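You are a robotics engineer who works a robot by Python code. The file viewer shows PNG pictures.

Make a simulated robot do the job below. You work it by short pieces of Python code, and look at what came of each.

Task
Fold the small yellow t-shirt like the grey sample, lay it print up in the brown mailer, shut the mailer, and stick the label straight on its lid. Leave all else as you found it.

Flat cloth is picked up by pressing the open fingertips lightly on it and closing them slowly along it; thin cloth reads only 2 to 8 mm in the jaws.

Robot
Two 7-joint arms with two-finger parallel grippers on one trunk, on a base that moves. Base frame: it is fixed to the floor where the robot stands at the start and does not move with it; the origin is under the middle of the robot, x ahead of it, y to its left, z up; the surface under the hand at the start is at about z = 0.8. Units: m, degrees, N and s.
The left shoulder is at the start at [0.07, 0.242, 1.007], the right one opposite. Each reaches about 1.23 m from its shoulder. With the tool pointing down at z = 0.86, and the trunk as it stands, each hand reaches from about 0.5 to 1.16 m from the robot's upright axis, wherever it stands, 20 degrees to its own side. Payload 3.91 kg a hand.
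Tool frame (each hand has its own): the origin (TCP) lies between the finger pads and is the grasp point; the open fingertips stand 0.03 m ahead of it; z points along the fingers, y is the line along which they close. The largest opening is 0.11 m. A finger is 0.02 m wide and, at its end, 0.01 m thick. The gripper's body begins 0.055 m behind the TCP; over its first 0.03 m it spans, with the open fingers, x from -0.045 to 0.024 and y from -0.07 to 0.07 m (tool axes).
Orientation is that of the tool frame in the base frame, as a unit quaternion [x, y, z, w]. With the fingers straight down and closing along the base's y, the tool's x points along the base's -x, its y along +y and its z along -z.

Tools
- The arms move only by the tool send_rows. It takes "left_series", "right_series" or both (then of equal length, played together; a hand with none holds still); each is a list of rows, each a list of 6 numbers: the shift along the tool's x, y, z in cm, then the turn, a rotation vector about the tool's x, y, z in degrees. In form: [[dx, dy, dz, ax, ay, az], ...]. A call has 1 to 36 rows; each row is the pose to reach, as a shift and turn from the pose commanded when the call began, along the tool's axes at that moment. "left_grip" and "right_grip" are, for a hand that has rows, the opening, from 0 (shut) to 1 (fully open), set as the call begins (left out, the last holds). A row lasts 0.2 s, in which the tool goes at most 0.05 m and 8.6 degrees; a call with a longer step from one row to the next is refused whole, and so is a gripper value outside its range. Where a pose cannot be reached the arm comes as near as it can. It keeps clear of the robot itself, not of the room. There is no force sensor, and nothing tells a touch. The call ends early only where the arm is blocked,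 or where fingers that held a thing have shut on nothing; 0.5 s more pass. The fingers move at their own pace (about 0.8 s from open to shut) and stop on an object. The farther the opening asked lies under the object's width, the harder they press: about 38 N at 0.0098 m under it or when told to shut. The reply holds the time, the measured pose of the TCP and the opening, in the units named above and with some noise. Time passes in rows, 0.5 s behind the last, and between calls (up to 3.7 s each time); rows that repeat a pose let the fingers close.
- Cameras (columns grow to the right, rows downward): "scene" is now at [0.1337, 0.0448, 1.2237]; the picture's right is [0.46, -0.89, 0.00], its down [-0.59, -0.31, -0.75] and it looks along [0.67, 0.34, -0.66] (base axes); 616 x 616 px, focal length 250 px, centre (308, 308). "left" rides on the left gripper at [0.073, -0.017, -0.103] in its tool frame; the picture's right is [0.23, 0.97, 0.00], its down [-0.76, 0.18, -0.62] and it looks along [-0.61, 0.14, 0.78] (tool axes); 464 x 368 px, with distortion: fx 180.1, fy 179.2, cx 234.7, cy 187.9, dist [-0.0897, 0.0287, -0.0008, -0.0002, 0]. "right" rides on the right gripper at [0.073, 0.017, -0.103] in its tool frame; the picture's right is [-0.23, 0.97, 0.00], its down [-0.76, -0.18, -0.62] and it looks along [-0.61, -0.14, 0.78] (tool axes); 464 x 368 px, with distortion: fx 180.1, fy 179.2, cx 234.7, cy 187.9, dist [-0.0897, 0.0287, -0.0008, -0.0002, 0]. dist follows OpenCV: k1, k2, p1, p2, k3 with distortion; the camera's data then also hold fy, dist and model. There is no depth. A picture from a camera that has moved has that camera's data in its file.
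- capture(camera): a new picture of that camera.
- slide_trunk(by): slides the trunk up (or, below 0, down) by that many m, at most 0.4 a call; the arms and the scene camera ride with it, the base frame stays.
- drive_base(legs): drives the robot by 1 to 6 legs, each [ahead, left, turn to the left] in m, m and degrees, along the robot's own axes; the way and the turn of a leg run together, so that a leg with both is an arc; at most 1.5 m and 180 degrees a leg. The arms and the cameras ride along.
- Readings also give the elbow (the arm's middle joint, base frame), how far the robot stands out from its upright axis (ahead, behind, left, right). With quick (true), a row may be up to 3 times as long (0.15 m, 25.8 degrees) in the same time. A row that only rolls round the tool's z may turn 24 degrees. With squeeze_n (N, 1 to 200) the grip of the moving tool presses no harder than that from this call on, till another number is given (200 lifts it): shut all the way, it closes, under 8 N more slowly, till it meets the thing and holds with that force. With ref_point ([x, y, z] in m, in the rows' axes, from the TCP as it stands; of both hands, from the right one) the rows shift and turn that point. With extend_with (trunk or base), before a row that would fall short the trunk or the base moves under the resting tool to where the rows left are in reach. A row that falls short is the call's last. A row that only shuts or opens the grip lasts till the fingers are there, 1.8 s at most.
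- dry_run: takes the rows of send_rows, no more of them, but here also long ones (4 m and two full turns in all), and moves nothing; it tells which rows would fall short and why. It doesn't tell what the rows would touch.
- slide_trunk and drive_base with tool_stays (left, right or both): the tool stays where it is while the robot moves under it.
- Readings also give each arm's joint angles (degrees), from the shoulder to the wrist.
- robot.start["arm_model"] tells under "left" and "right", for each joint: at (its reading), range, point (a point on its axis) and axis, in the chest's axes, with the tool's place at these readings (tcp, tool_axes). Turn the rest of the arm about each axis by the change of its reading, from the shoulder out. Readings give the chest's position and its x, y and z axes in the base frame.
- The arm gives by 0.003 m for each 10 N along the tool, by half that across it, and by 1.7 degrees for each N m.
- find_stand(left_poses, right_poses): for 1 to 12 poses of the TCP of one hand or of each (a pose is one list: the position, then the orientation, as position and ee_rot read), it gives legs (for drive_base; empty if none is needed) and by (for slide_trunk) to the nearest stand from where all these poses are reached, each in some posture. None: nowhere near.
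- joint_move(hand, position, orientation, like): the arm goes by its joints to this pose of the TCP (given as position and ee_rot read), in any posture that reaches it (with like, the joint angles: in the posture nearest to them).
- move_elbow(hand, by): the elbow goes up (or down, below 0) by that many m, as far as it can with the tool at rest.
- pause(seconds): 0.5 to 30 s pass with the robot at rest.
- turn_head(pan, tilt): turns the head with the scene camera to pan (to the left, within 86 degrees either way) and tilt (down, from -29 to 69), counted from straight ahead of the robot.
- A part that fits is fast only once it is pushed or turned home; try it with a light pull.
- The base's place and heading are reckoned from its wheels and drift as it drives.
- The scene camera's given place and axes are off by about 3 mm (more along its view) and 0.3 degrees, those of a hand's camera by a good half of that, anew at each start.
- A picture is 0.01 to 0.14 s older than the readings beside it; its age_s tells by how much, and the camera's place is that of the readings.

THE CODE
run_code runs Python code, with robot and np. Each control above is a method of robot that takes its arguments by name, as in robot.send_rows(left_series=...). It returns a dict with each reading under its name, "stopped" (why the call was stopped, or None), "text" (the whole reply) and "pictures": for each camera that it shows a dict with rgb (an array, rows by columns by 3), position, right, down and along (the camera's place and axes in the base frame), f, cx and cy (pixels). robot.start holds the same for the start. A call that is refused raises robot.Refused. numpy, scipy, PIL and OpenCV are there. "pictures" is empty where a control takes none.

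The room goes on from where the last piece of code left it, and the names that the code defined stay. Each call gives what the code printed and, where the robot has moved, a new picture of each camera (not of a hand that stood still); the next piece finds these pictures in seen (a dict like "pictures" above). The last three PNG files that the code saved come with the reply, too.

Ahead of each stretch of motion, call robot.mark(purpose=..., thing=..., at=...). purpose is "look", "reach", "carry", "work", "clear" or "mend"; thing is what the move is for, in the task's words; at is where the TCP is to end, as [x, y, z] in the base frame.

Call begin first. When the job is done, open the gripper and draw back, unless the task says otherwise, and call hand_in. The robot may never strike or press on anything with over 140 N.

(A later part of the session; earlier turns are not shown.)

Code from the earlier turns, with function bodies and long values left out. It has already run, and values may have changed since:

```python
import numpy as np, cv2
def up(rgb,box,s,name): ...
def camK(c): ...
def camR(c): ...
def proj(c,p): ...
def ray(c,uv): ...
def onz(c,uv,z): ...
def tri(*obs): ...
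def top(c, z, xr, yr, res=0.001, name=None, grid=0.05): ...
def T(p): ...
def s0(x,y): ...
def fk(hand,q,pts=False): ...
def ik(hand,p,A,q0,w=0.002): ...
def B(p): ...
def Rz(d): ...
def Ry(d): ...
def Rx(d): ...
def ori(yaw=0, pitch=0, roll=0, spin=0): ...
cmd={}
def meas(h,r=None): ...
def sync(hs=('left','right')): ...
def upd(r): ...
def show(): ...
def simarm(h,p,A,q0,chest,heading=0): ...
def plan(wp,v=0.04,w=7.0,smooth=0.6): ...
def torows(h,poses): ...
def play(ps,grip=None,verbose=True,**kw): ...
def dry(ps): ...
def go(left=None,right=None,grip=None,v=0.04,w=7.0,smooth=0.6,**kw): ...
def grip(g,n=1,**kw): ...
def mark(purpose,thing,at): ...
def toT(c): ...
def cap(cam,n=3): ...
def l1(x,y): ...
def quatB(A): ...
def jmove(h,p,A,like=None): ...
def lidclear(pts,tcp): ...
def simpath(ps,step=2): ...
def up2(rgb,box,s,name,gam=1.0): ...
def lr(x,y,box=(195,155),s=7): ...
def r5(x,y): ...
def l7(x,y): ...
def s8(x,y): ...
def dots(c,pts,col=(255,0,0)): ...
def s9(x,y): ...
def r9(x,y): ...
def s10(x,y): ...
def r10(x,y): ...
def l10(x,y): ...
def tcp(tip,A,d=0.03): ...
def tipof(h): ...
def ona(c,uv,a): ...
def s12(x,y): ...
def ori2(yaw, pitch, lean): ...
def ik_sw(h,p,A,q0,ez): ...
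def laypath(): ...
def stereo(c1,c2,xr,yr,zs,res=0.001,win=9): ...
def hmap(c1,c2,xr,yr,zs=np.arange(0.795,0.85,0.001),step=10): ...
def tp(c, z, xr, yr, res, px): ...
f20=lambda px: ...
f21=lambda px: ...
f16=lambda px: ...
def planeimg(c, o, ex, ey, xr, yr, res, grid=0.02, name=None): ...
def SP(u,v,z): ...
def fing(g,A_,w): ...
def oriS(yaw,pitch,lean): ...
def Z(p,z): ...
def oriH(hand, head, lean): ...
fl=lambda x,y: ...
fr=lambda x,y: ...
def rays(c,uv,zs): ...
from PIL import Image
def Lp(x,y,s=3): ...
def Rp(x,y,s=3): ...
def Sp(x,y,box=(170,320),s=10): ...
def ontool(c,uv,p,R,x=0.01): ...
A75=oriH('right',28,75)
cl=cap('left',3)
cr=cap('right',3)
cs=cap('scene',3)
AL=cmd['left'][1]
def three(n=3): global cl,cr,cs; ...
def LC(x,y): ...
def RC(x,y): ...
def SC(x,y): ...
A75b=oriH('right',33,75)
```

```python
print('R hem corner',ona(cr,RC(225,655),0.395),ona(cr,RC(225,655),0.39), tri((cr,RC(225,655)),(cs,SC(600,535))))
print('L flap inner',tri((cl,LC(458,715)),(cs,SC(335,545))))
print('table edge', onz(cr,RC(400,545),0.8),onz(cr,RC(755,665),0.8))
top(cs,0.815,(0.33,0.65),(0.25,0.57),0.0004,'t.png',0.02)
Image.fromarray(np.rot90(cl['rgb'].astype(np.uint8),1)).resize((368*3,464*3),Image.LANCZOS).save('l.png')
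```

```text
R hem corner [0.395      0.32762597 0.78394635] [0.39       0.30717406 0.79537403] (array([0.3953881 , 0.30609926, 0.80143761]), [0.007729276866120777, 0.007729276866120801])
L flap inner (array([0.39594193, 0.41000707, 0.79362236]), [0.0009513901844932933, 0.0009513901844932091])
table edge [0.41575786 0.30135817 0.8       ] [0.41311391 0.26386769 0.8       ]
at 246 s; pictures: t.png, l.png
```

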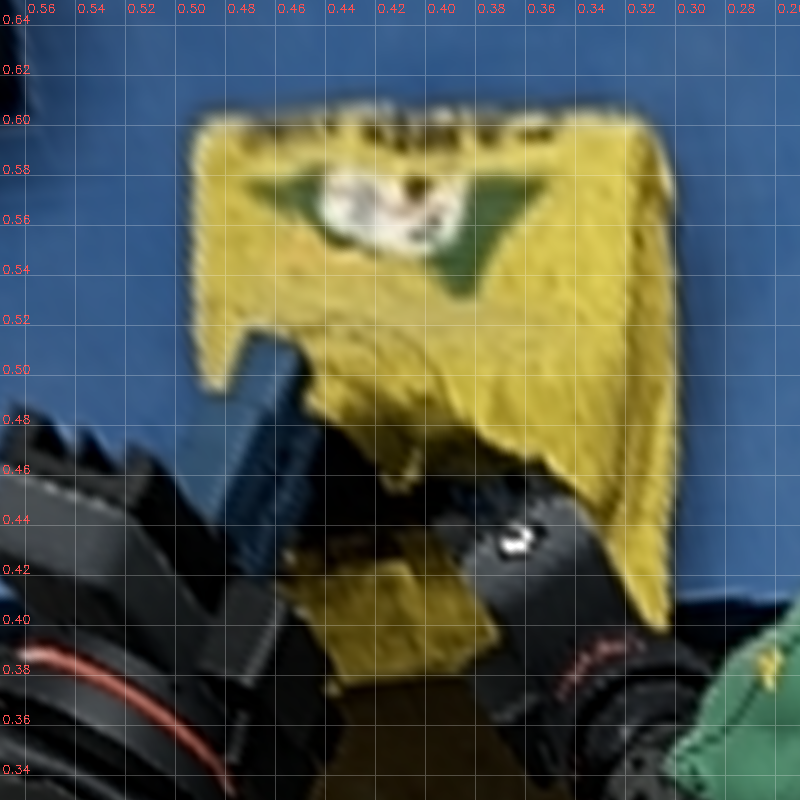

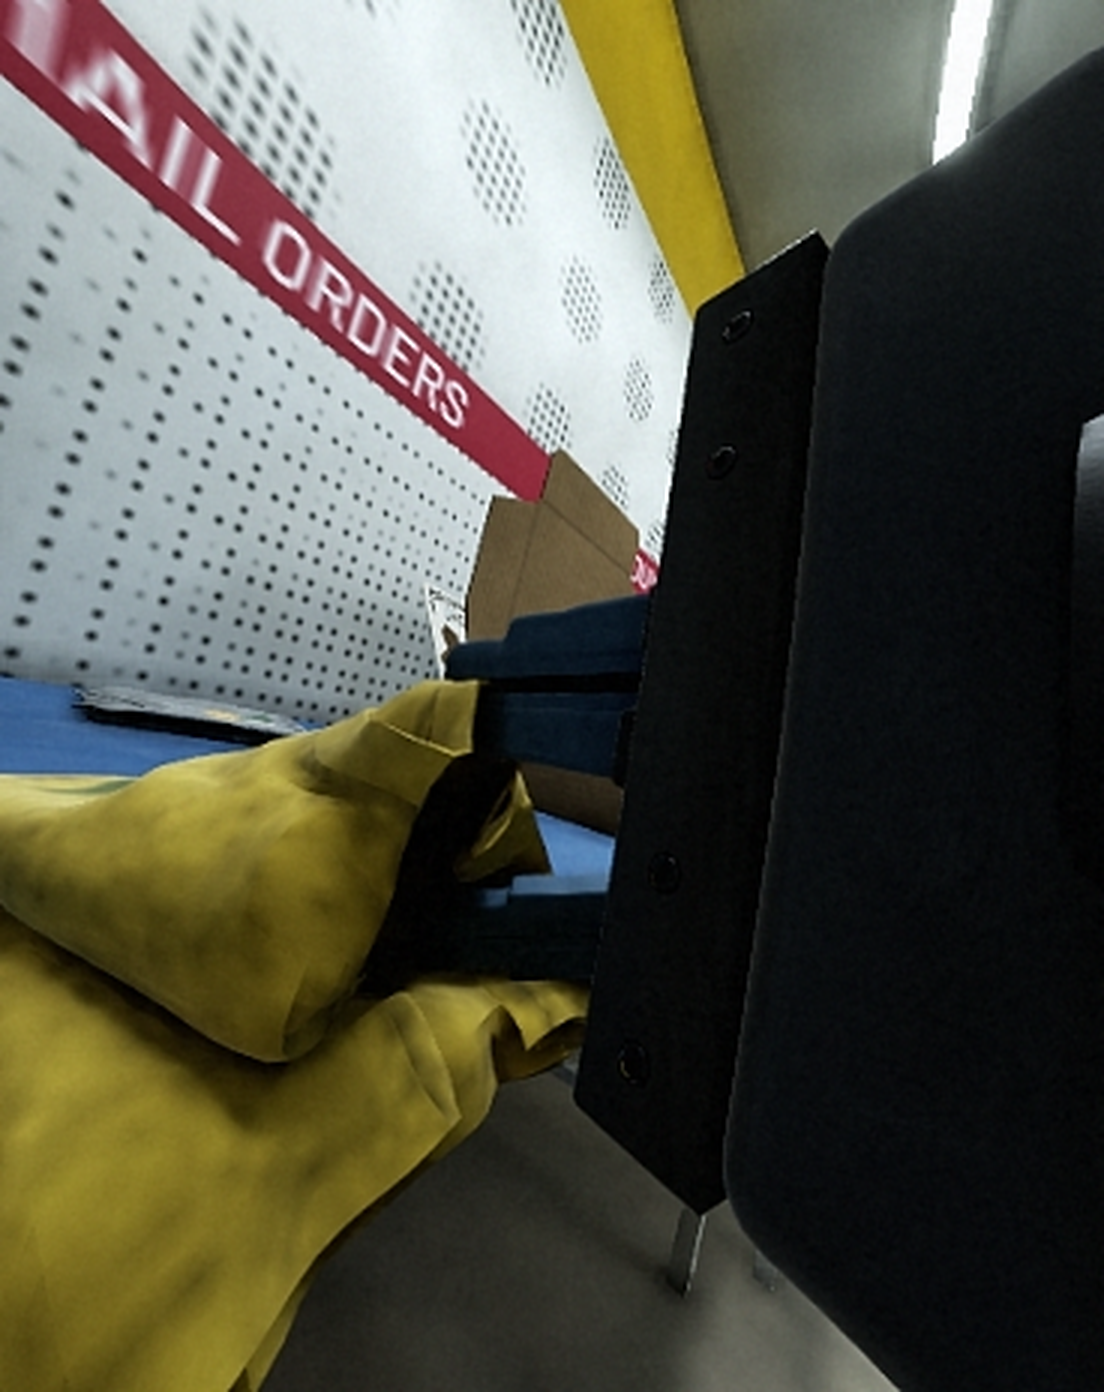

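```python
mark('mend','t-shirt collar (even up the ends)',tcp(np.array([0.406,0.403,0.887]),AL))
go(left=[(tcp(np.array([0.406,0.403,0.887]),AL),AL)],v=0.006)
three()
top(cs,0.815,(0.33,0.65),(0.25,0.57),0.0004,'s.png',0.02)
```

```text
t 247.5 stopped None base [-0.2095, 0.0146, 14.0] chest [-0.1918  0.0713  1.2017]
left [0.3775 0.4126 0.8899] z [ 0.94 -0.34 -0.09] y [ 0.09 -0.03  1.  ] w 0.002 elbow [-0.2527  0.6855  0.833 ] q [-24.0, 43.9, 3.6, 135.4, 16.1, -19.2, -64.8] err mm [-0.4 -0.6  0.3]
right [0.4232 0.3622 0.8197] z [ 0.81  0.53 -0.26] y [-0.21 -0.14 -0.97] w 0.0 elbow [ 0.4037 -0.1625  1.104 ] q [81.5, 1.9, -120.9, 107.9, -10.6, -74.7, 23.4] err mm [ 0.5 -1.   0.7]
at 248 s; pictures: scene, left, l.png, r.png, s.png
```

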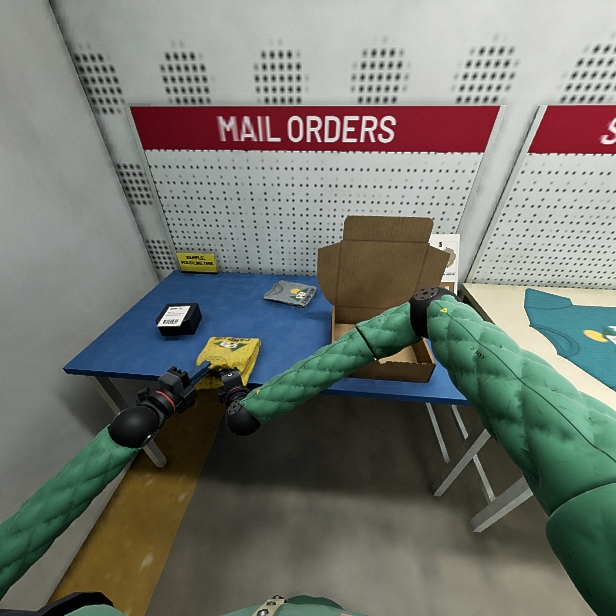

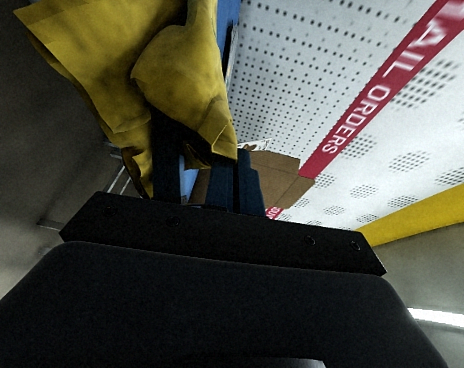

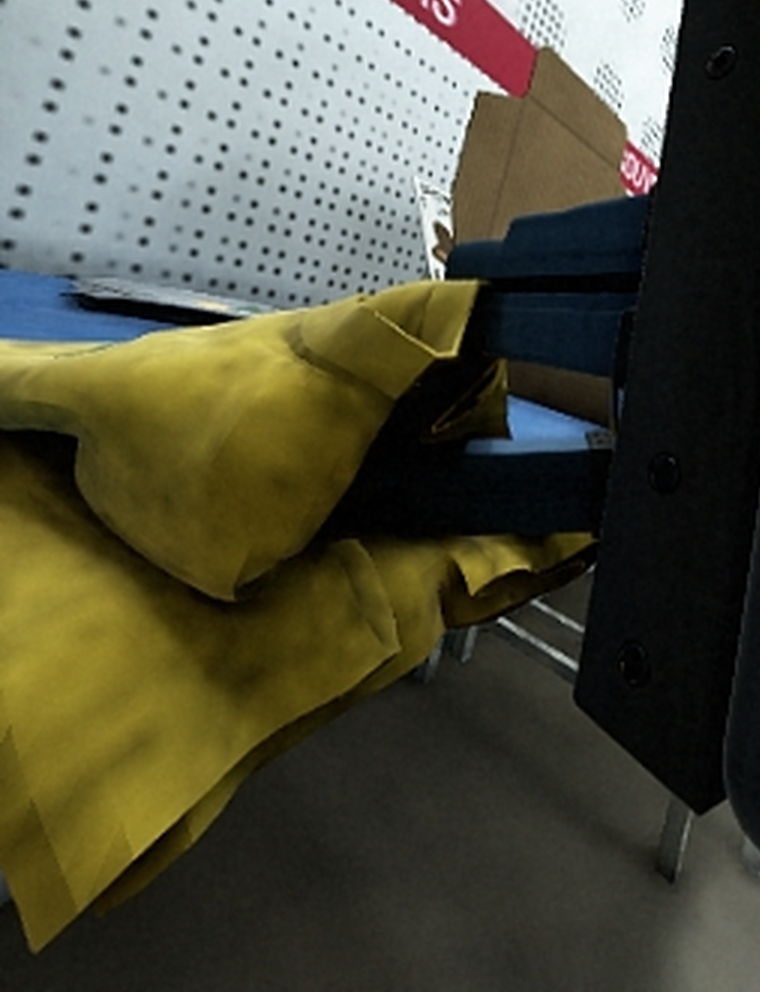

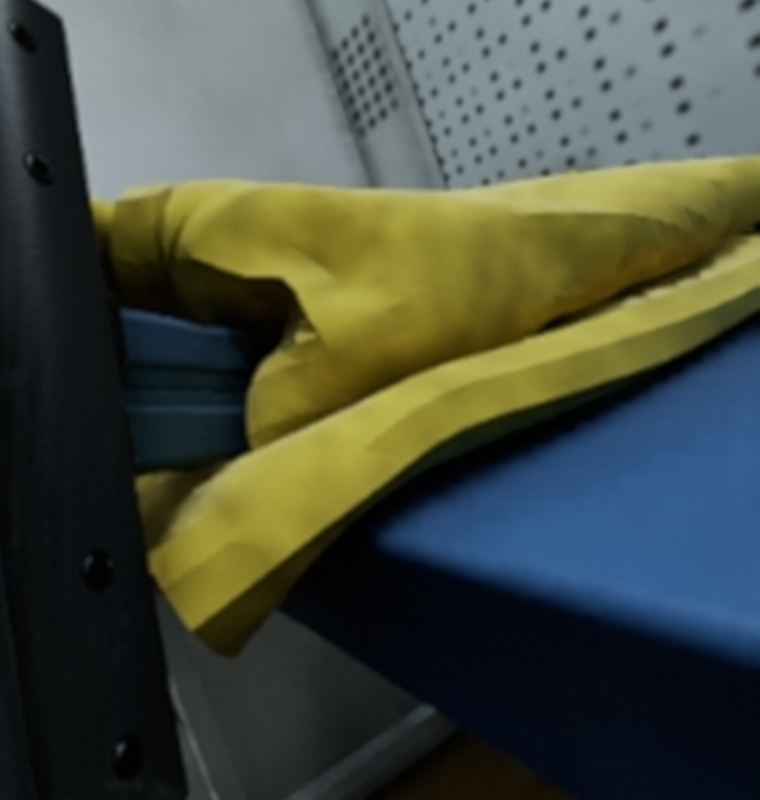

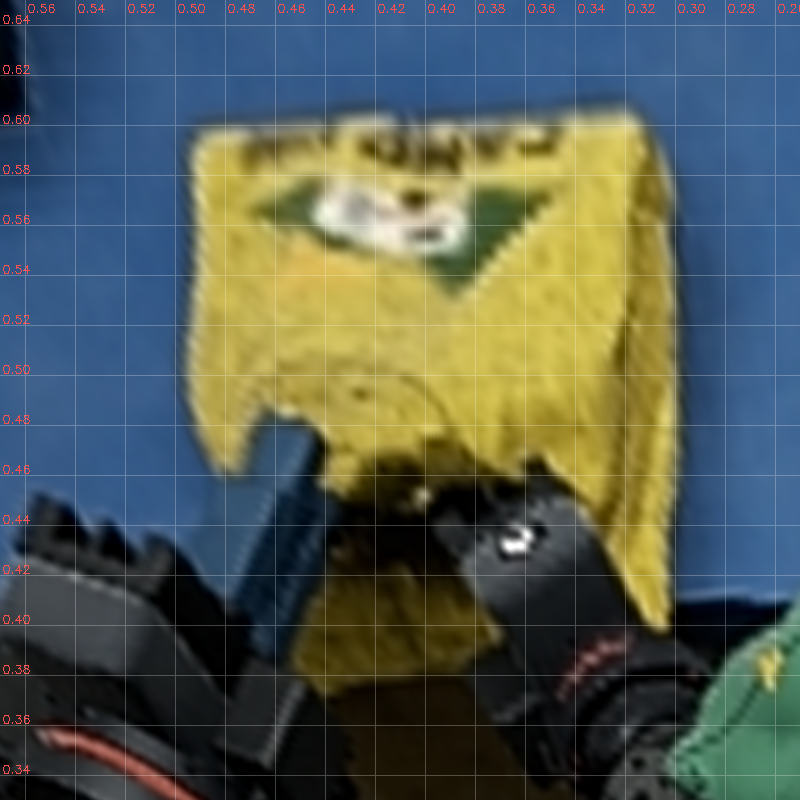

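```python
Aq=oriH('right',22,82)
mark('clear','t-shirt hem',tcp(np.array([0.365,0.345,0.82]),Aq))
go(right=[(tcp(np.array([0.446,0.379,0.821]),A75b),A75b),(tcp(np.array([0.405,0.362,0.828]),A75),A75),(tcp(np.array([0.365,0.345,0.82]),Aq),Aq)],v=0.015,smooth=0.3)
three()
top(cs,0.815,(0.33,0.65),(0.25,0.57),0.0004,'s.png',0.02)
```

```text
t 249.6 stopped None base [-0.2095, 0.0146, 14.0] chest [-0.1919  0.0715  1.201 ]
left [0.3777 0.4125 0.89  ] z [ 0.94 -0.34 -0.09] y [ 0.09 -0.03  1.  ] w 0.002 elbow [-0.2515  0.6862  0.832 ] q [-23.9, 43.9, 3.5, 135.5, 16.1, -19.3, -64.7] err mm [-0.2 -0.7  0.4]
right [0.3376 0.3328 0.8241] z [ 0.92  0.37 -0.14] y [-0.13 -0.05 -0.99] w 0.0 elbow [ 0.392  -0.1348  1.058 ] q [76.7, -1.1, -122.5, 114.5, -15.4, -98.8, 24.1] err mm [ 0.2 -1.1 -0.1]
at 250 s; pictures: scene, right, l.png, r.png, s.png
```

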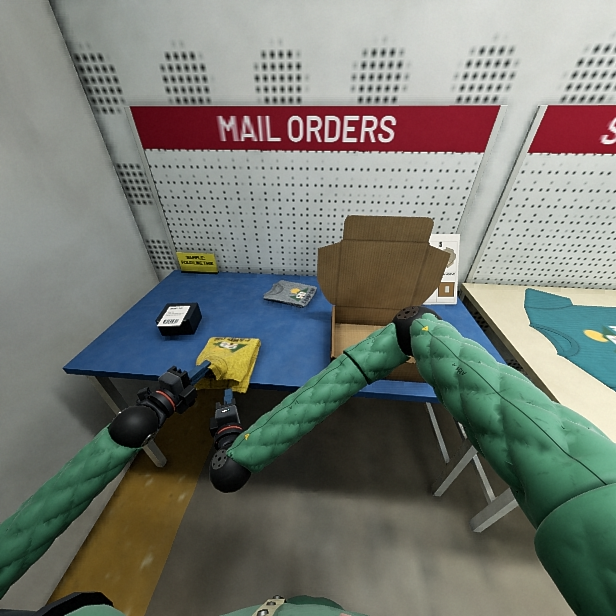

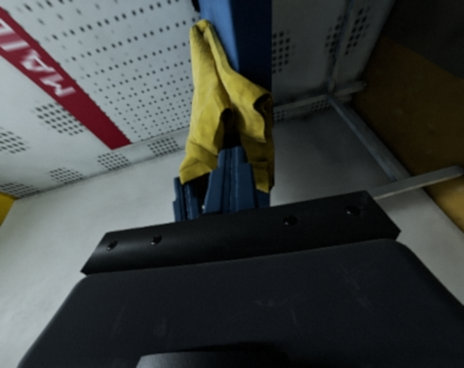

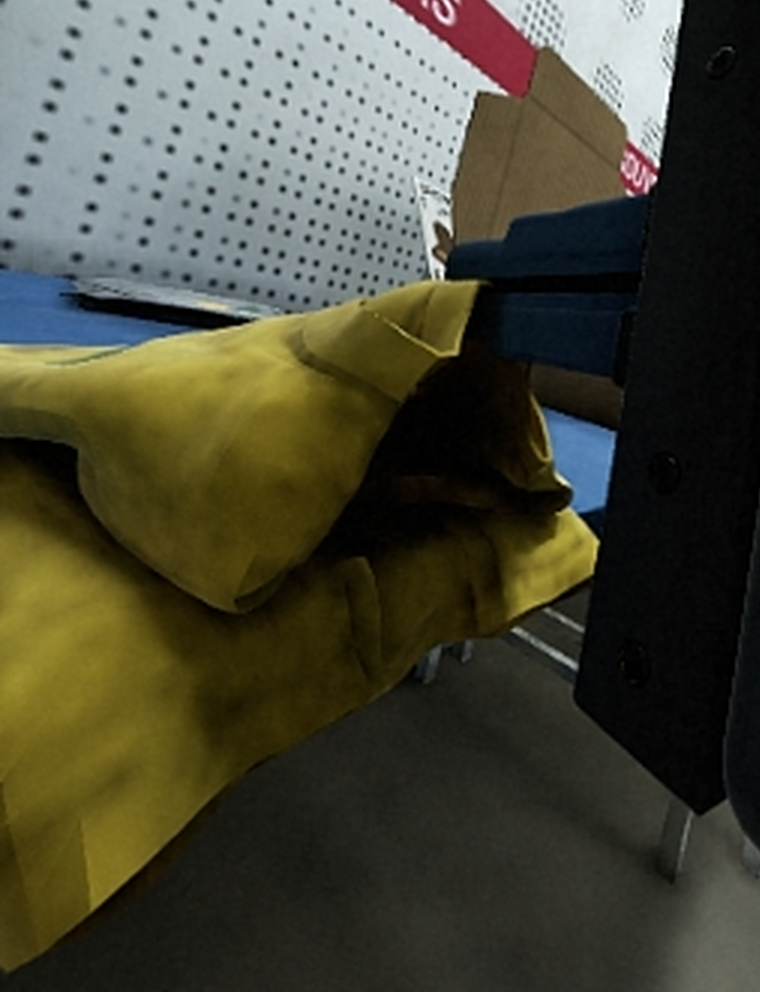

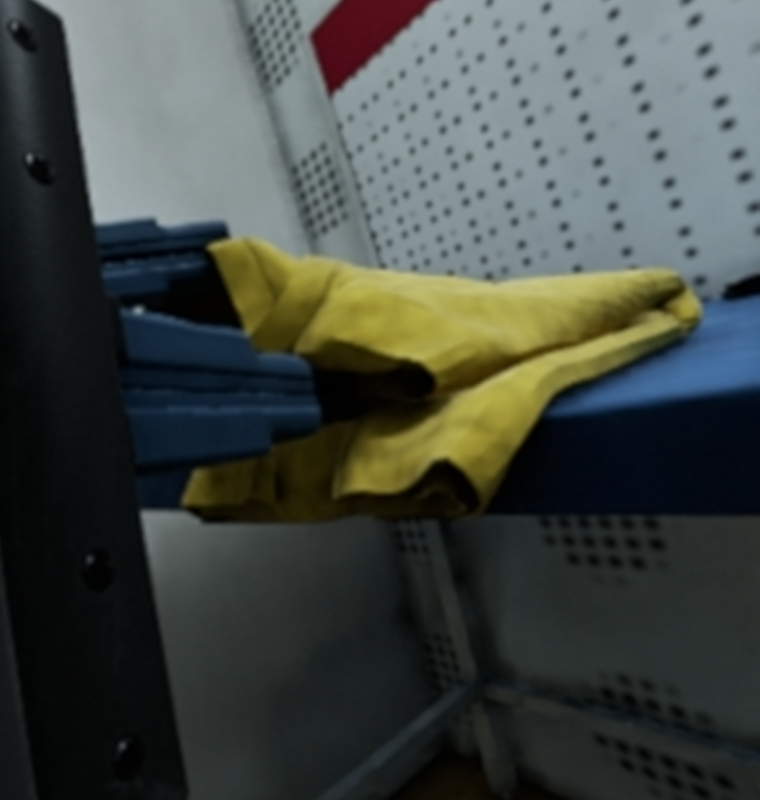

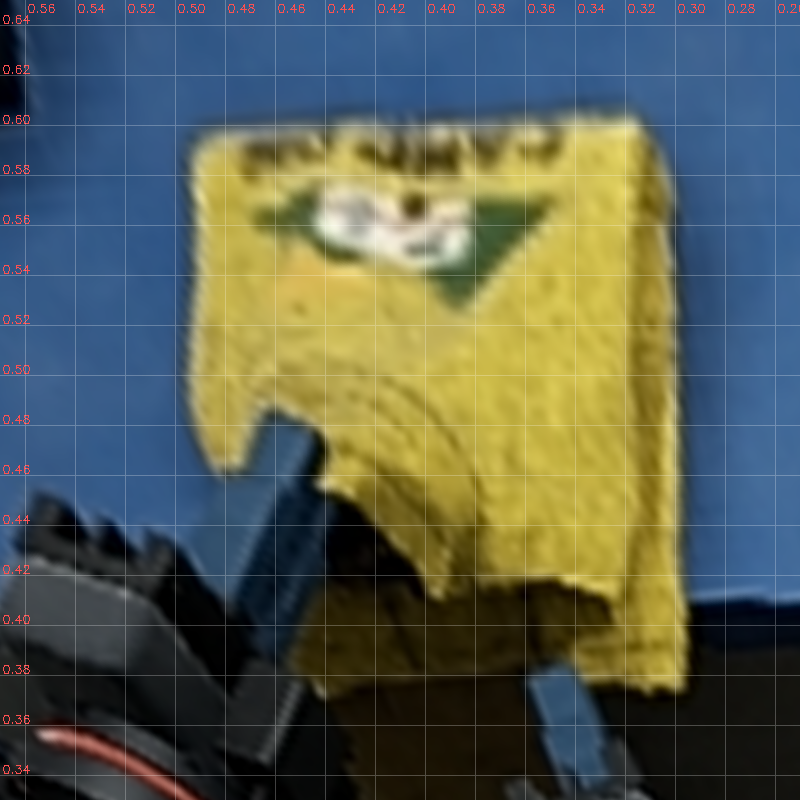

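```python
def ST(a,l,z=0.815): return tuple(proj(cs,np.array([a,l,z])))
print('R hem corner', tri((cr,RC(480,508)),(cs,ST(0.374,0.298))))
print('R shoulder', tri((cr,RC(432,392)),(cs,ST(0.400,0.326))))
print('R neck side', tri((cr,RC(262,350)),(cs,ST(0.412,0.394))))
print('R flap inner',tri((cr,RC(335,495)),(cl,LC(480,636))))
print('L flap inner',tri((cr,RC(275,500)),(cl,LC(378,678))))
print('L hem',tri((cr,RC(185,505)),(cl,LC(8,968))))
print('fold R',tri((cr,RC(690,285)),(cs,ST(0.598,0.312))))
print('table edge', onz(cr,RC(560,415),0.8),onz(cr,RC(755,390),0.8))
```

```text
Traceback (most recent call last):
  File "code102", line 2, in <module>
    print('R hem corner', tri((cr,RC(480,508)),(cs,ST(0.374,0.298))))
                          ~~~^^^^^^^^^^^^^^^^^^^^^^^^^^^^^^^^^^^^^^^
  File "code2", line 21, in tri
    v=ray(c,uv); M=np.eye(3)-np.outer(v,v); A+=M; b+=M@c['position']
  File "code2", line 14, in ray
    K,d=camK(c); n=cv2.undistortPointsIter(np.array([[uv]],float),K,d,None,None,(cv2.TERM_CRITERIA_COUNT,60,0))[0,0]
                   ~~~~~~~~~~~~~~~~~~~~~~~^^^^^^^^^^^^^^^^^^^^^^^^^^^^^^^^^^^^^^^^^^^^^^^^^^^^^^^^^^^^^^^^^^^^^
cv2.error: OpenCV(4.12.0) /io/opencv/modules/core/src/matrix_transform.cpp:181: error: (-215:Assertion failed) _src.dims() <= 2 && esz <= 32 in function 'transpose'
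at 250 s; pictures: none, as the robot has not moved
```

```python
def ST(a,l,z=0.815): return tuple(np.ravel(proj(cs,np.array([a,l,z])))[:2])
print('R hem corner', tri((cr,RC(480,508)),(cs,ST(0.374,0.298))))
print('R shoulder', tri((cr,RC(432,392)),(cs,ST(0.400,0.326))))
print('R neck side', tri((cr,RC(262,350)),(cs,ST(0.412,0.394))))
print('R flap inner',tri((cr,RC(335,495)),(cl,LC(480,636))))
print('L flap inner',tri((cr,RC(275,500)),(cl,LC(378,678))))
print('L hem',tri((cr,RC(185,505)),(cl,LC(8,968))))
print('fold R',tri((cr,RC(690,285)),(cs,ST(0.598,0.312))))
print('table edge', onz(cr,RC(560,415),0.8),onz(cr,RC(755,390),0.8))
```

```text
R hem corner (array([0.39641861, 0.31152002, 0.78093084]), [0.0018740906490414488, 0.0018740906490415654])
R shoulder (array([0.40292242, 0.32558329, 0.81258958]), [0.00179638438360652, 0.0017963843836065006])
R neck side (array([0.39207943, 0.38018389, 0.8415917 ]), [0.00033266889527445455, 0.00033266889527444653])
R flap inner (array([0.39724594, 0.37027276, 0.78275922]), [0.0024649776000158787, 0.0024649776000158427])
L flap inner (array([0.40030477, 0.40860506, 0.78199171]), [0.0010111401291685318, 0.001011140129168464])
L hem (array([0.3921861 , 0.47657434, 0.78141108]), [0.002481926523619054, 0.0024819265236191803])
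fold R (array([0.5891996 , 0.30806427, 0.82331054]), [0.0007619395171089714, 0.0007619395171090441])
table edge [0.40925332 0.2936374  0.8       ] [0.40548086 0.2560747  0.8       ]
at 250 s; pictures: none, as the robot has not moved
```

```python
for xy in [(235,610),(85,500),(80,445),(330,530),(400,400),(452,357)]:
    print(xy,[np.round(onz(cl,LC(*xy),z),3) for z in (0.808,0.82,0.84)])
print([j['range'] for j in robot.start['arm_model']['right']['joints']] if 'joints' in robot.start['arm_model']['right'] else robot.start['arm_model']['right'].keys())
for hd in (12,15,18):
    A=oriH('right',hd,85)
    ps=plan({'right':[(tcp(np.array([0.408,0.338,0.80]),A),A),(tcp(np.array([0.425,0.338,0.82]),A),A)]})
    r=dry(ps); print(hd,r['text'][:200]); print(simpath(ps))
```

```text
(235, 610) [array([0.408, 0.448, 0.808]), array([0.391, 0.459, 0.82 ]), array([0.363, 0.477, 0.84 ])]
(85, 500) [array([0.471, 0.458, 0.808]), array([0.445, 0.467, 0.82 ]), array([0.4  , 0.483, 0.84 ])]
(80, 445) [array([0.514, 0.448, 0.808]), array([0.48 , 0.459, 0.82 ]), array([0.424, 0.477, 0.84 ])]
(330, 530) [array([0.432, 0.409, 0.808]), array([0.411, 0.426, 0.82 ]), array([0.377, 0.454, 0.84 ])]
(400, 400) [array([0.574, 0.258, 0.808]), array([0.53 , 0.299, 0.82 ]), array([0.458, 0.368, 0.84 ])]
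(452, 357) [array([ 0.779, -0.009,  0.808]), array([0.703, 0.075, 0.82 ]), array([0.577, 0.215, 0.84 ])]
dict_keys(['at', 'range', 'point', 'axis', 'slides', 'tcp', 'tool_axes'])
dry: 4 rows; every row is in reach
12 every row is in reach
right q [  75.   -2. -120.  107.  -14. -102.   25.] elbow [ 0.39 -0.13  1.05] lid clear 0.105 ik err 0.0 lmax 0.3
None
dry: 4 rows; every row is in reach
15 every row is in reach
right q [  76.   -1. -121.  107.  -15.  -99.   25.] elbow [ 0.39 -0.13  1.05] lid clear 0.111 ik err 0.0 lmax 0.3
None
dry: 4 rows; every row is in reach
18 every row is in reach
right q [  77.   -0. -122.  108.  -16.  -97.   26.] elbow [ 0.39 -0.14  1.06] lid clear 0.112 ik err 0.0 lmax 0.29
None
at 250 s; pictures: scene
```

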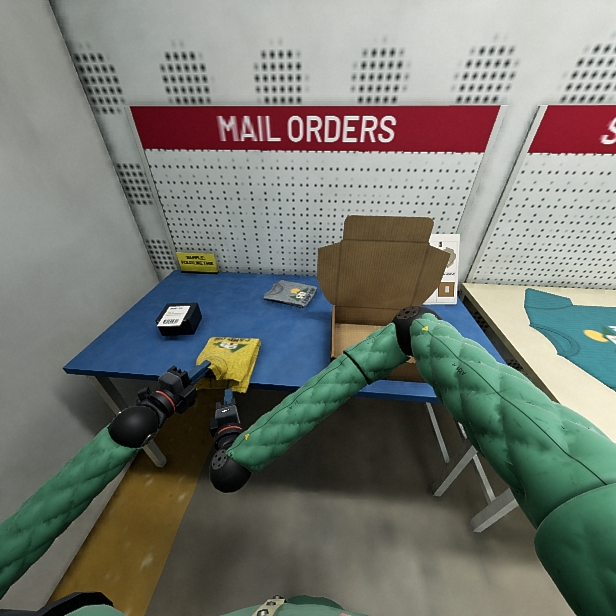

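```python
AR=oriH('right',15,85)
mark('reach','t-shirt, right corner (all layers)',tcp(np.array([0.424,0.346,0.825]),AR))
go(right=[(tcp(np.array([0.372,0.336,0.808]),AR),AR),(tcp(np.array([0.38,0.335,0.806]),AR),AR)],grip={'right':0.64},v=0.006,w=3,verbose=False)
go(right=[(tcp(np.array([0.4095,0.342,0.806]),AR),AR)],v=0.012)
three()
```

```text
t 252.4 stopped None base [-0.2095, 0.0146, 14.1] chest [-0.1918  0.0716  1.2018]
left [0.3777 0.4126 0.89  ] z [ 0.94 -0.34 -0.09] y [ 0.09 -0.03  1.  ] w 0.002 elbow [-0.2517  0.6852  0.833 ] q [-23.9, 43.9, 3.5, 135.4, 16.1, -19.2, -64.8] err mm [-0.2 -0.6  0.4]
right [0.381  0.3338 0.8088] z [ 0.96  0.26 -0.09] y [-0.09 -0.02 -1.  ] w 0.0703 elbow [ 0.3862 -0.1293  1.041 ] q [74.6, -1.7, -121.6, 107.9, -16.0, -101.4, 24.8] err mm [ 0.3 -0.4  0.2]
at 253 s; pictures: scene, right, l.png, r.png, s.png
```

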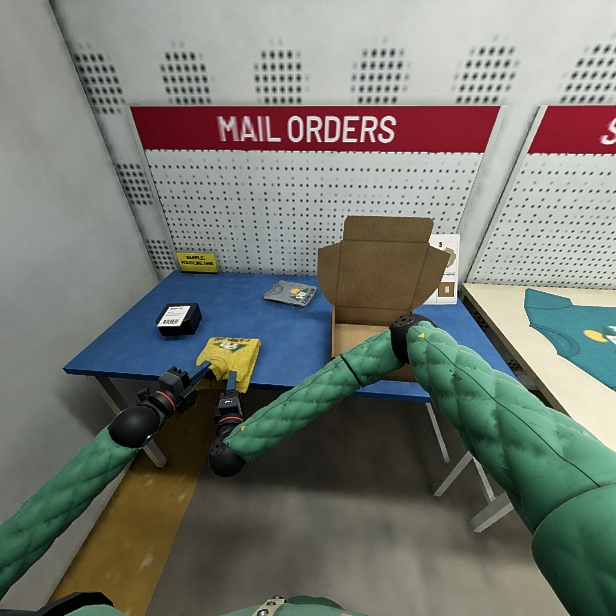

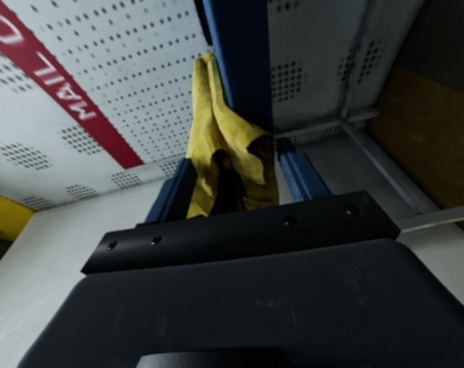

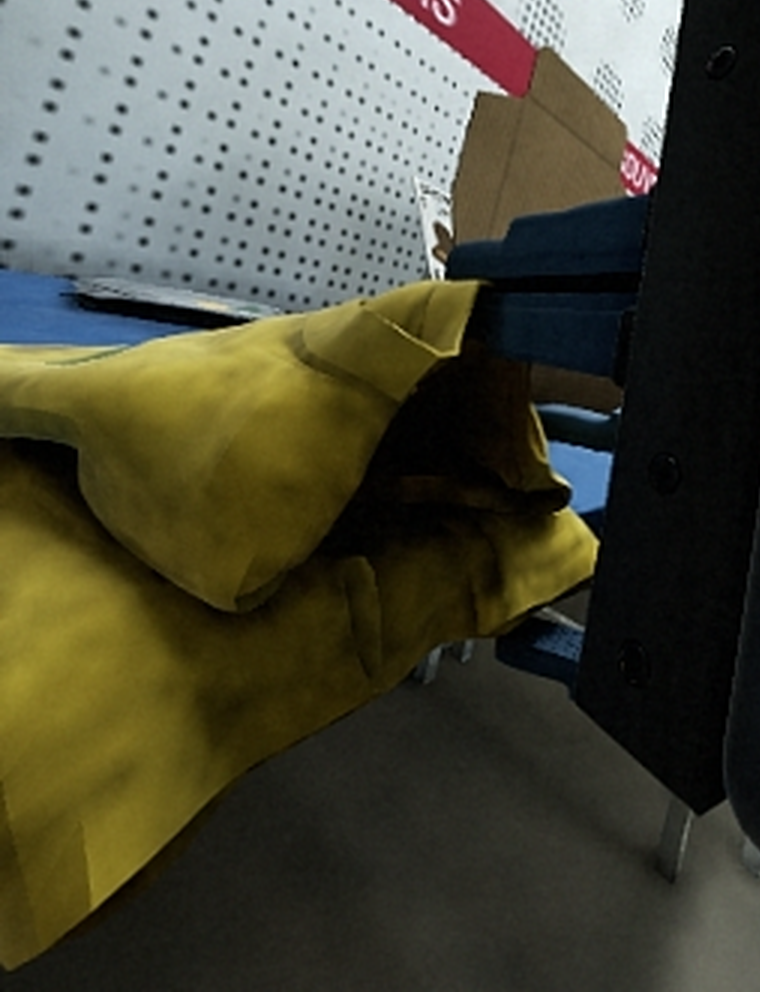

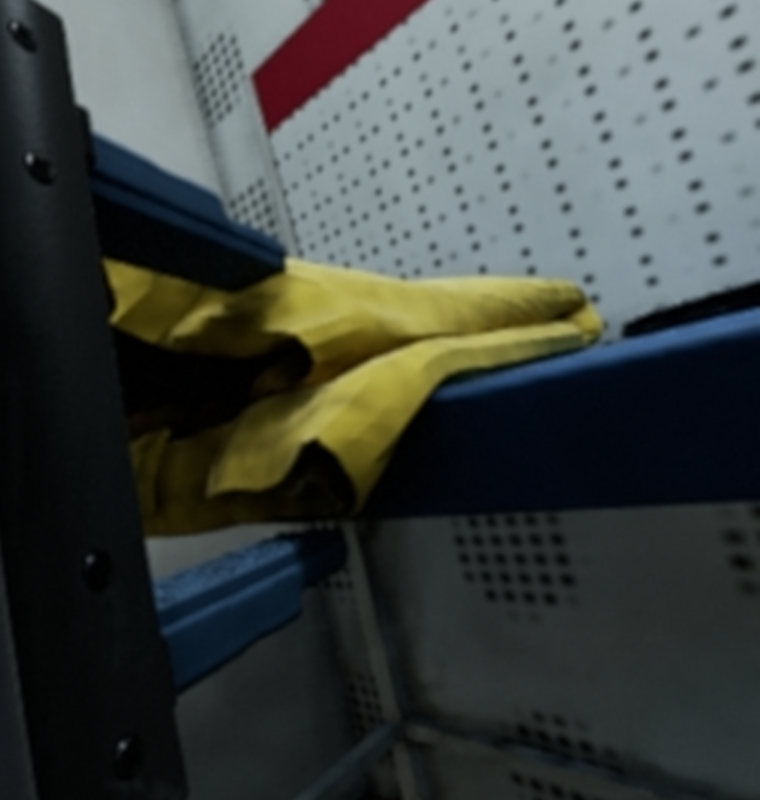

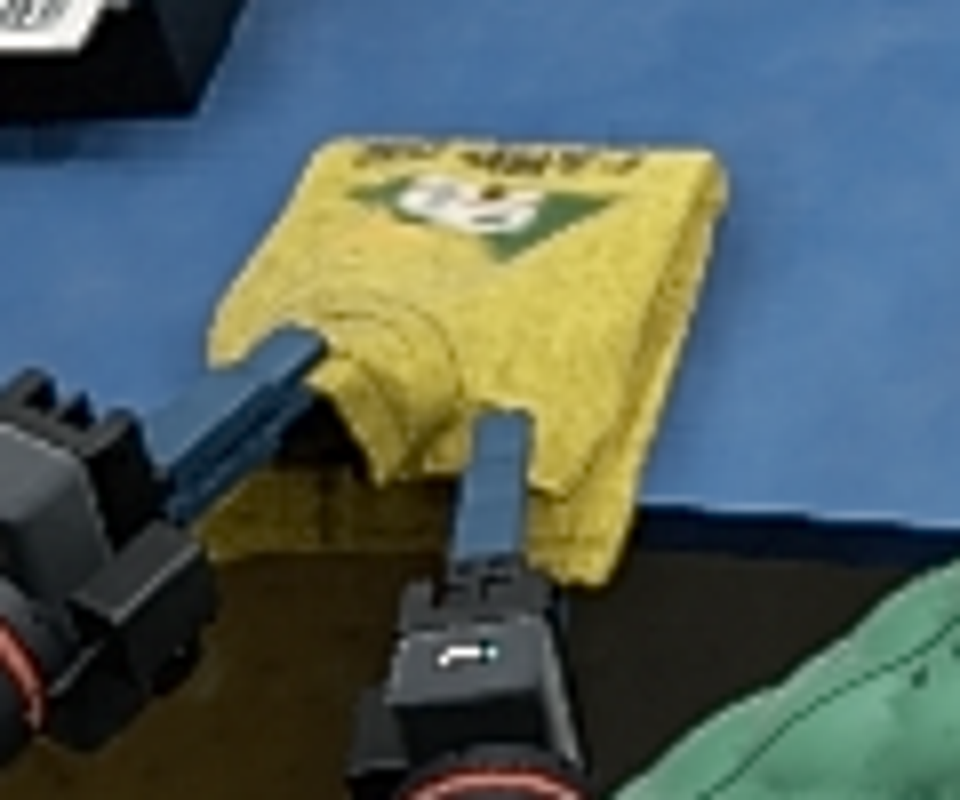

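```python
go(right=[(tcp(np.array([0.4115,0.3425,0.812]),AR),AR),(tcp(np.array([0.4115,0.3425,0.8305]),AR),AR)],grip={'right':0.31},v=0.006)
three()
```

```text
t 254.3 stopped None base [-0.2095, 0.0146, 14.1] chest [-0.1918  0.0717  1.2016]
left [0.3777 0.4127 0.89  ] z [ 0.94 -0.34 -0.09] y [ 0.09 -0.03  1.  ] w 0.002 elbow [-0.2515  0.6862  0.833 ] q [-23.9, 43.9, 3.5, 135.5, 16.1, -19.2, -64.8] err mm [-0.3 -0.5  0.4]
right [0.3836 0.3339 0.833 ] z [ 0.96  0.26 -0.09] y [-0.08 -0.02 -1.  ] w 0.0353 elbow [ 0.3915 -0.1327  1.057 ] q [76.3, -1.3, -120.2, 109.7, -14.6, -101.5, 24.0] err mm [ 0.9 -0.8 -0.1]
at 254 s; pictures: scene, right, l.png, r.png, s.png
```

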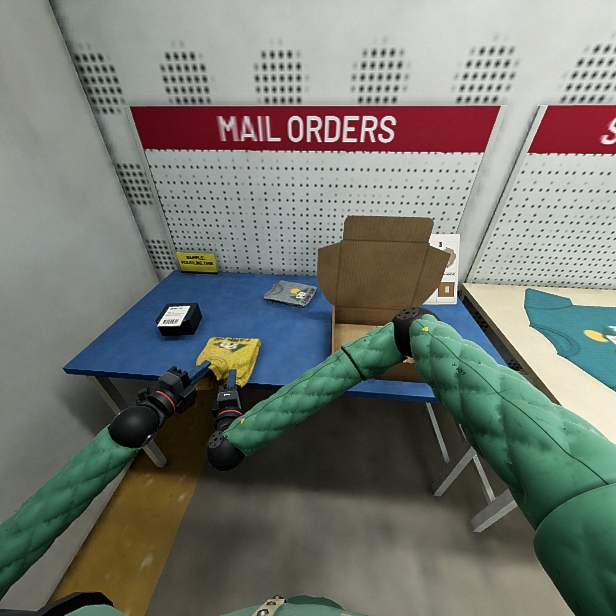

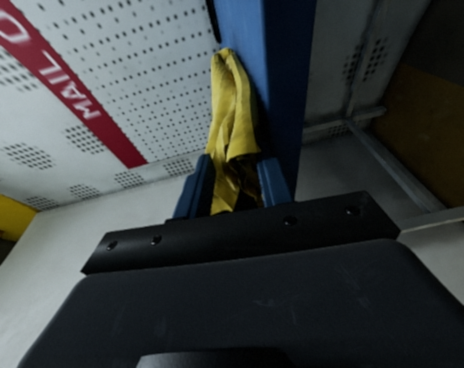

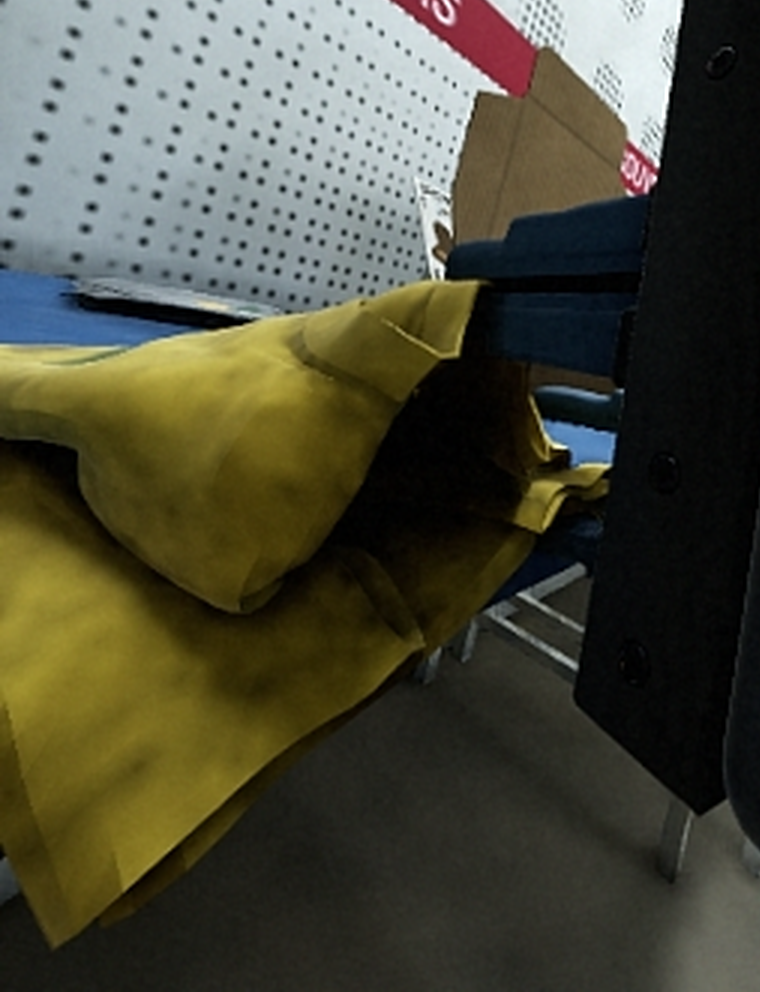

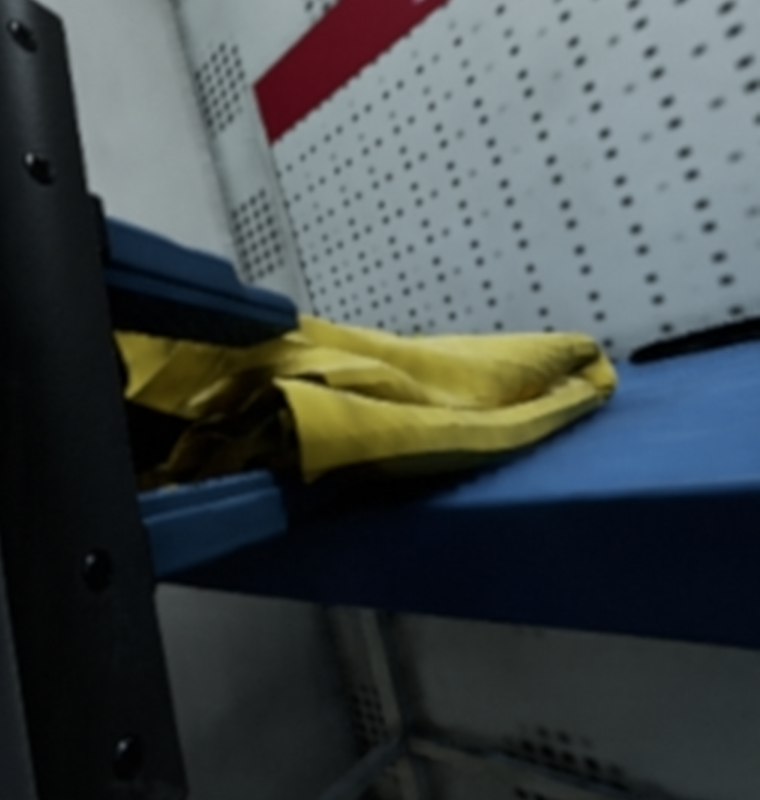

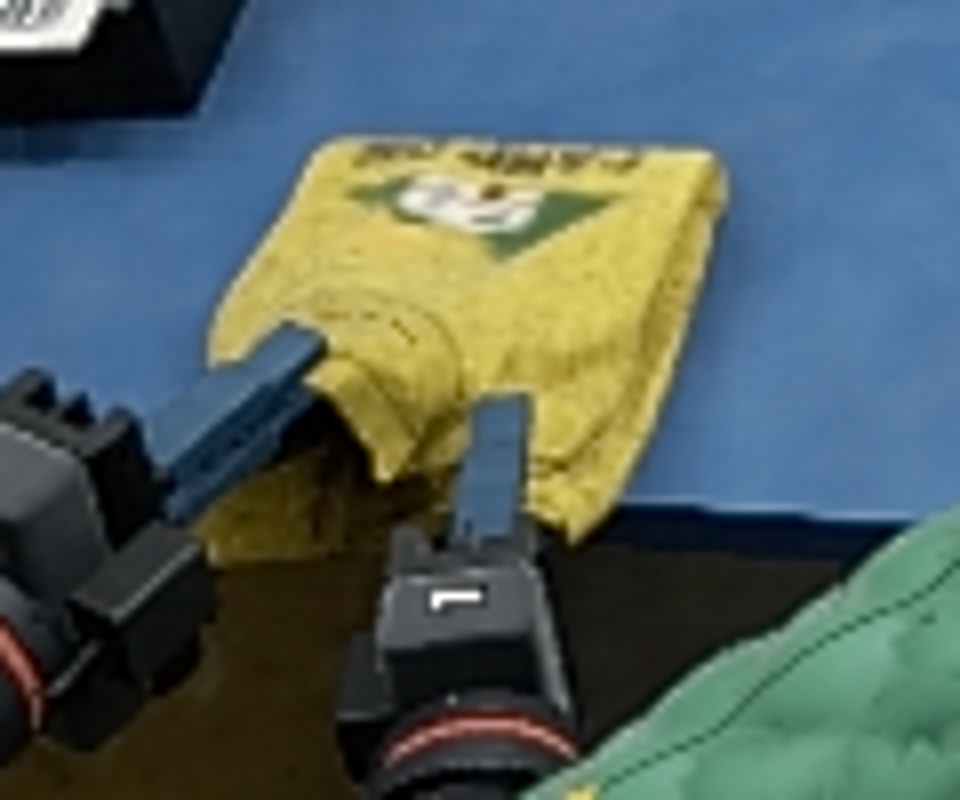

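```python
go(right=[(tcp(np.array([0.432,0.3465,0.8305]),AR),AR)],v=0.01)
three()
print('R hem corner', ona(cr,RC(300,480),0.39))
```

```text
t 255.9 stopped None base [-0.2095, 0.0146, 14.1] chest [-0.1917  0.0716  1.2018]
left [0.3777 0.4126 0.8899] z [ 0.94 -0.34 -0.09] y [ 0.09 -0.03  1.  ] w 0.002 elbow [-0.2517  0.6852  0.833 ] q [-23.9, 43.9, 3.5, 135.5, 16.1, -19.2, -64.8] err mm [-0.2 -0.6  0.3]
right [0.4037 0.3383 0.8333] z [ 0.96  0.26 -0.09] y [-0.09 -0.02 -1.  ] w 0.0343 elbow [ 0.3925 -0.1329  1.063 ] q [77.0, -1.1, -119.9, 107.9, -13.8, -99.3, 24.4] err mm [ 0.6 -0.5  0.2]
R hem corner [0.39       0.30613188 0.81627235]
at 256 s; pictures: scene, right, l.png, r.png, s.png
```

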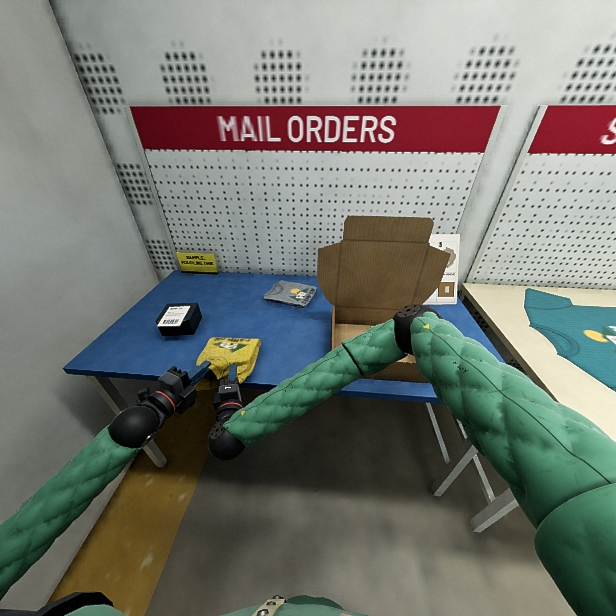

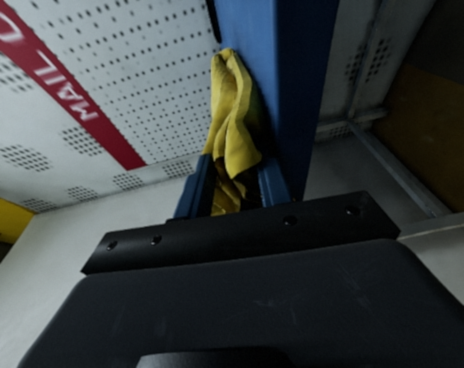

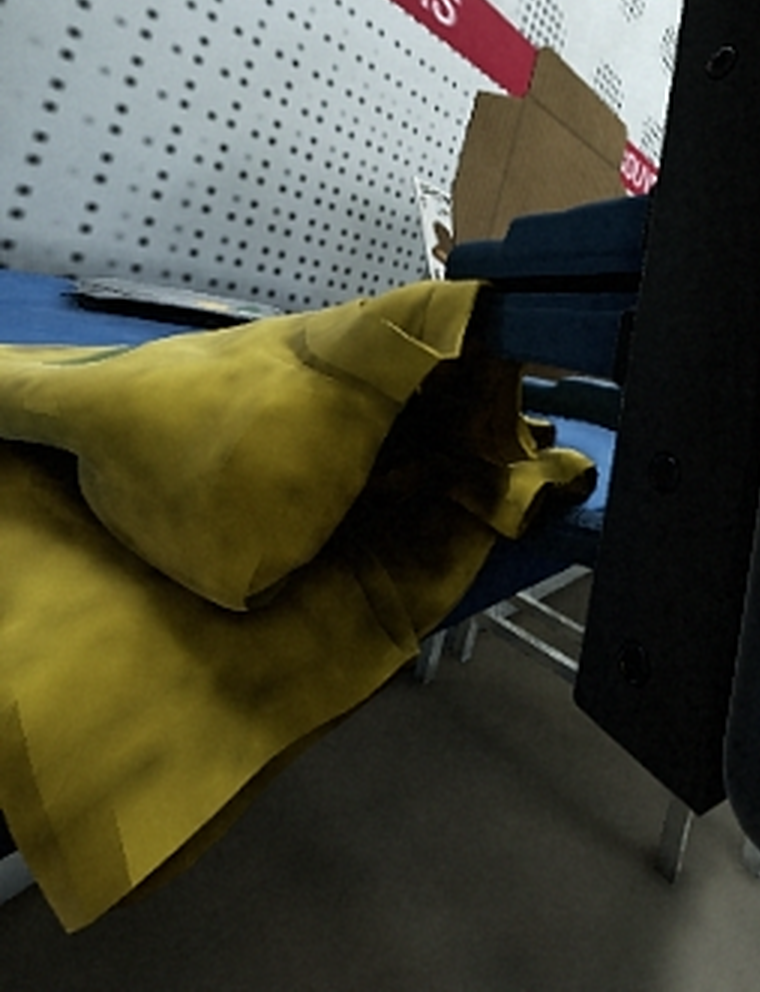

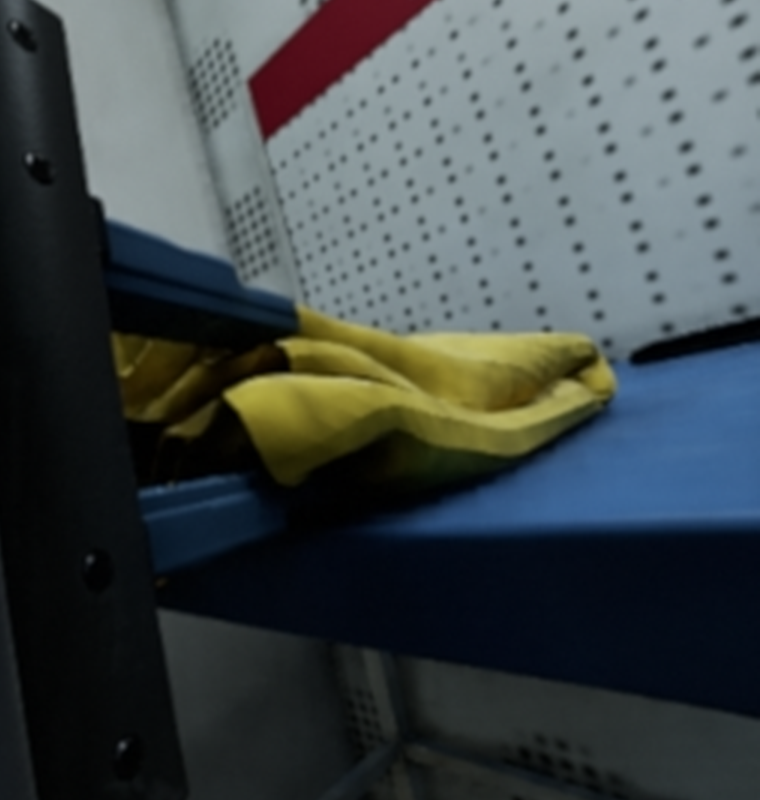

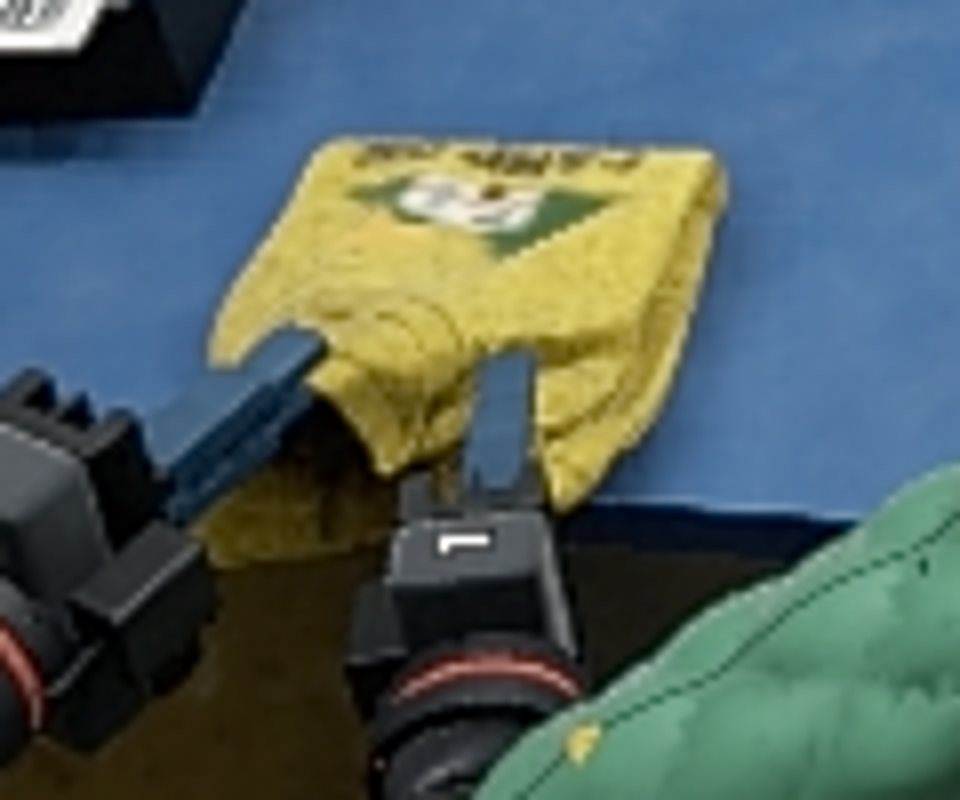

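```python
print('shoulder',tri((cr,RC(280,345)),(cs,SC(548,438))),'hem',tri((cr,RC(290,485)),(cs,SC(560,512))))
go(right=[(tcp(np.array([0.433,0.3467,0.8305]),AR),AR),(tcp(np.array([0.433,0.3467,0.827]),AR),AR)],grip={'right':0.0},v=0.001,verbose=False)
show()
three()
```

```text
shoulder (array([0.41389662, 0.32494731, 0.84414044]), [0.00035570952894073453, 0.00035570952894066943]) hem (array([0.40456958, 0.32282899, 0.81338546]), [0.00017351604108918064, 0.000173516041089185])
t 258.7 stopped None base [-0.2095, 0.0146, 14.1] chest [-0.1917  0.0716  1.2018]
left [0.3777 0.4126 0.8899] z [ 0.94 -0.34 -0.09] y [ 0.09 -0.03  1.  ] w 0.002 elbow [-0.2517  0.6852  0.833 ] q [-23.9, 43.9, 3.5, 135.5, 16.1, -19.2, -64.8] err mm [-0.2 -0.6  0.3]
right [0.4047 0.3381 0.8297] z [ 0.96  0.26 -0.09] y [-0.08 -0.02 -1.  ] w 0.0073 elbow [ 0.3923 -0.1339  1.06  ] q [76.7, -1.1, -120.1, 107.5, -14.3, -99.2, 24.5] err mm [ 0.6 -0.8  0.1]
at 259 s; pictures: scene, right, l.png, r.png, s.png
```

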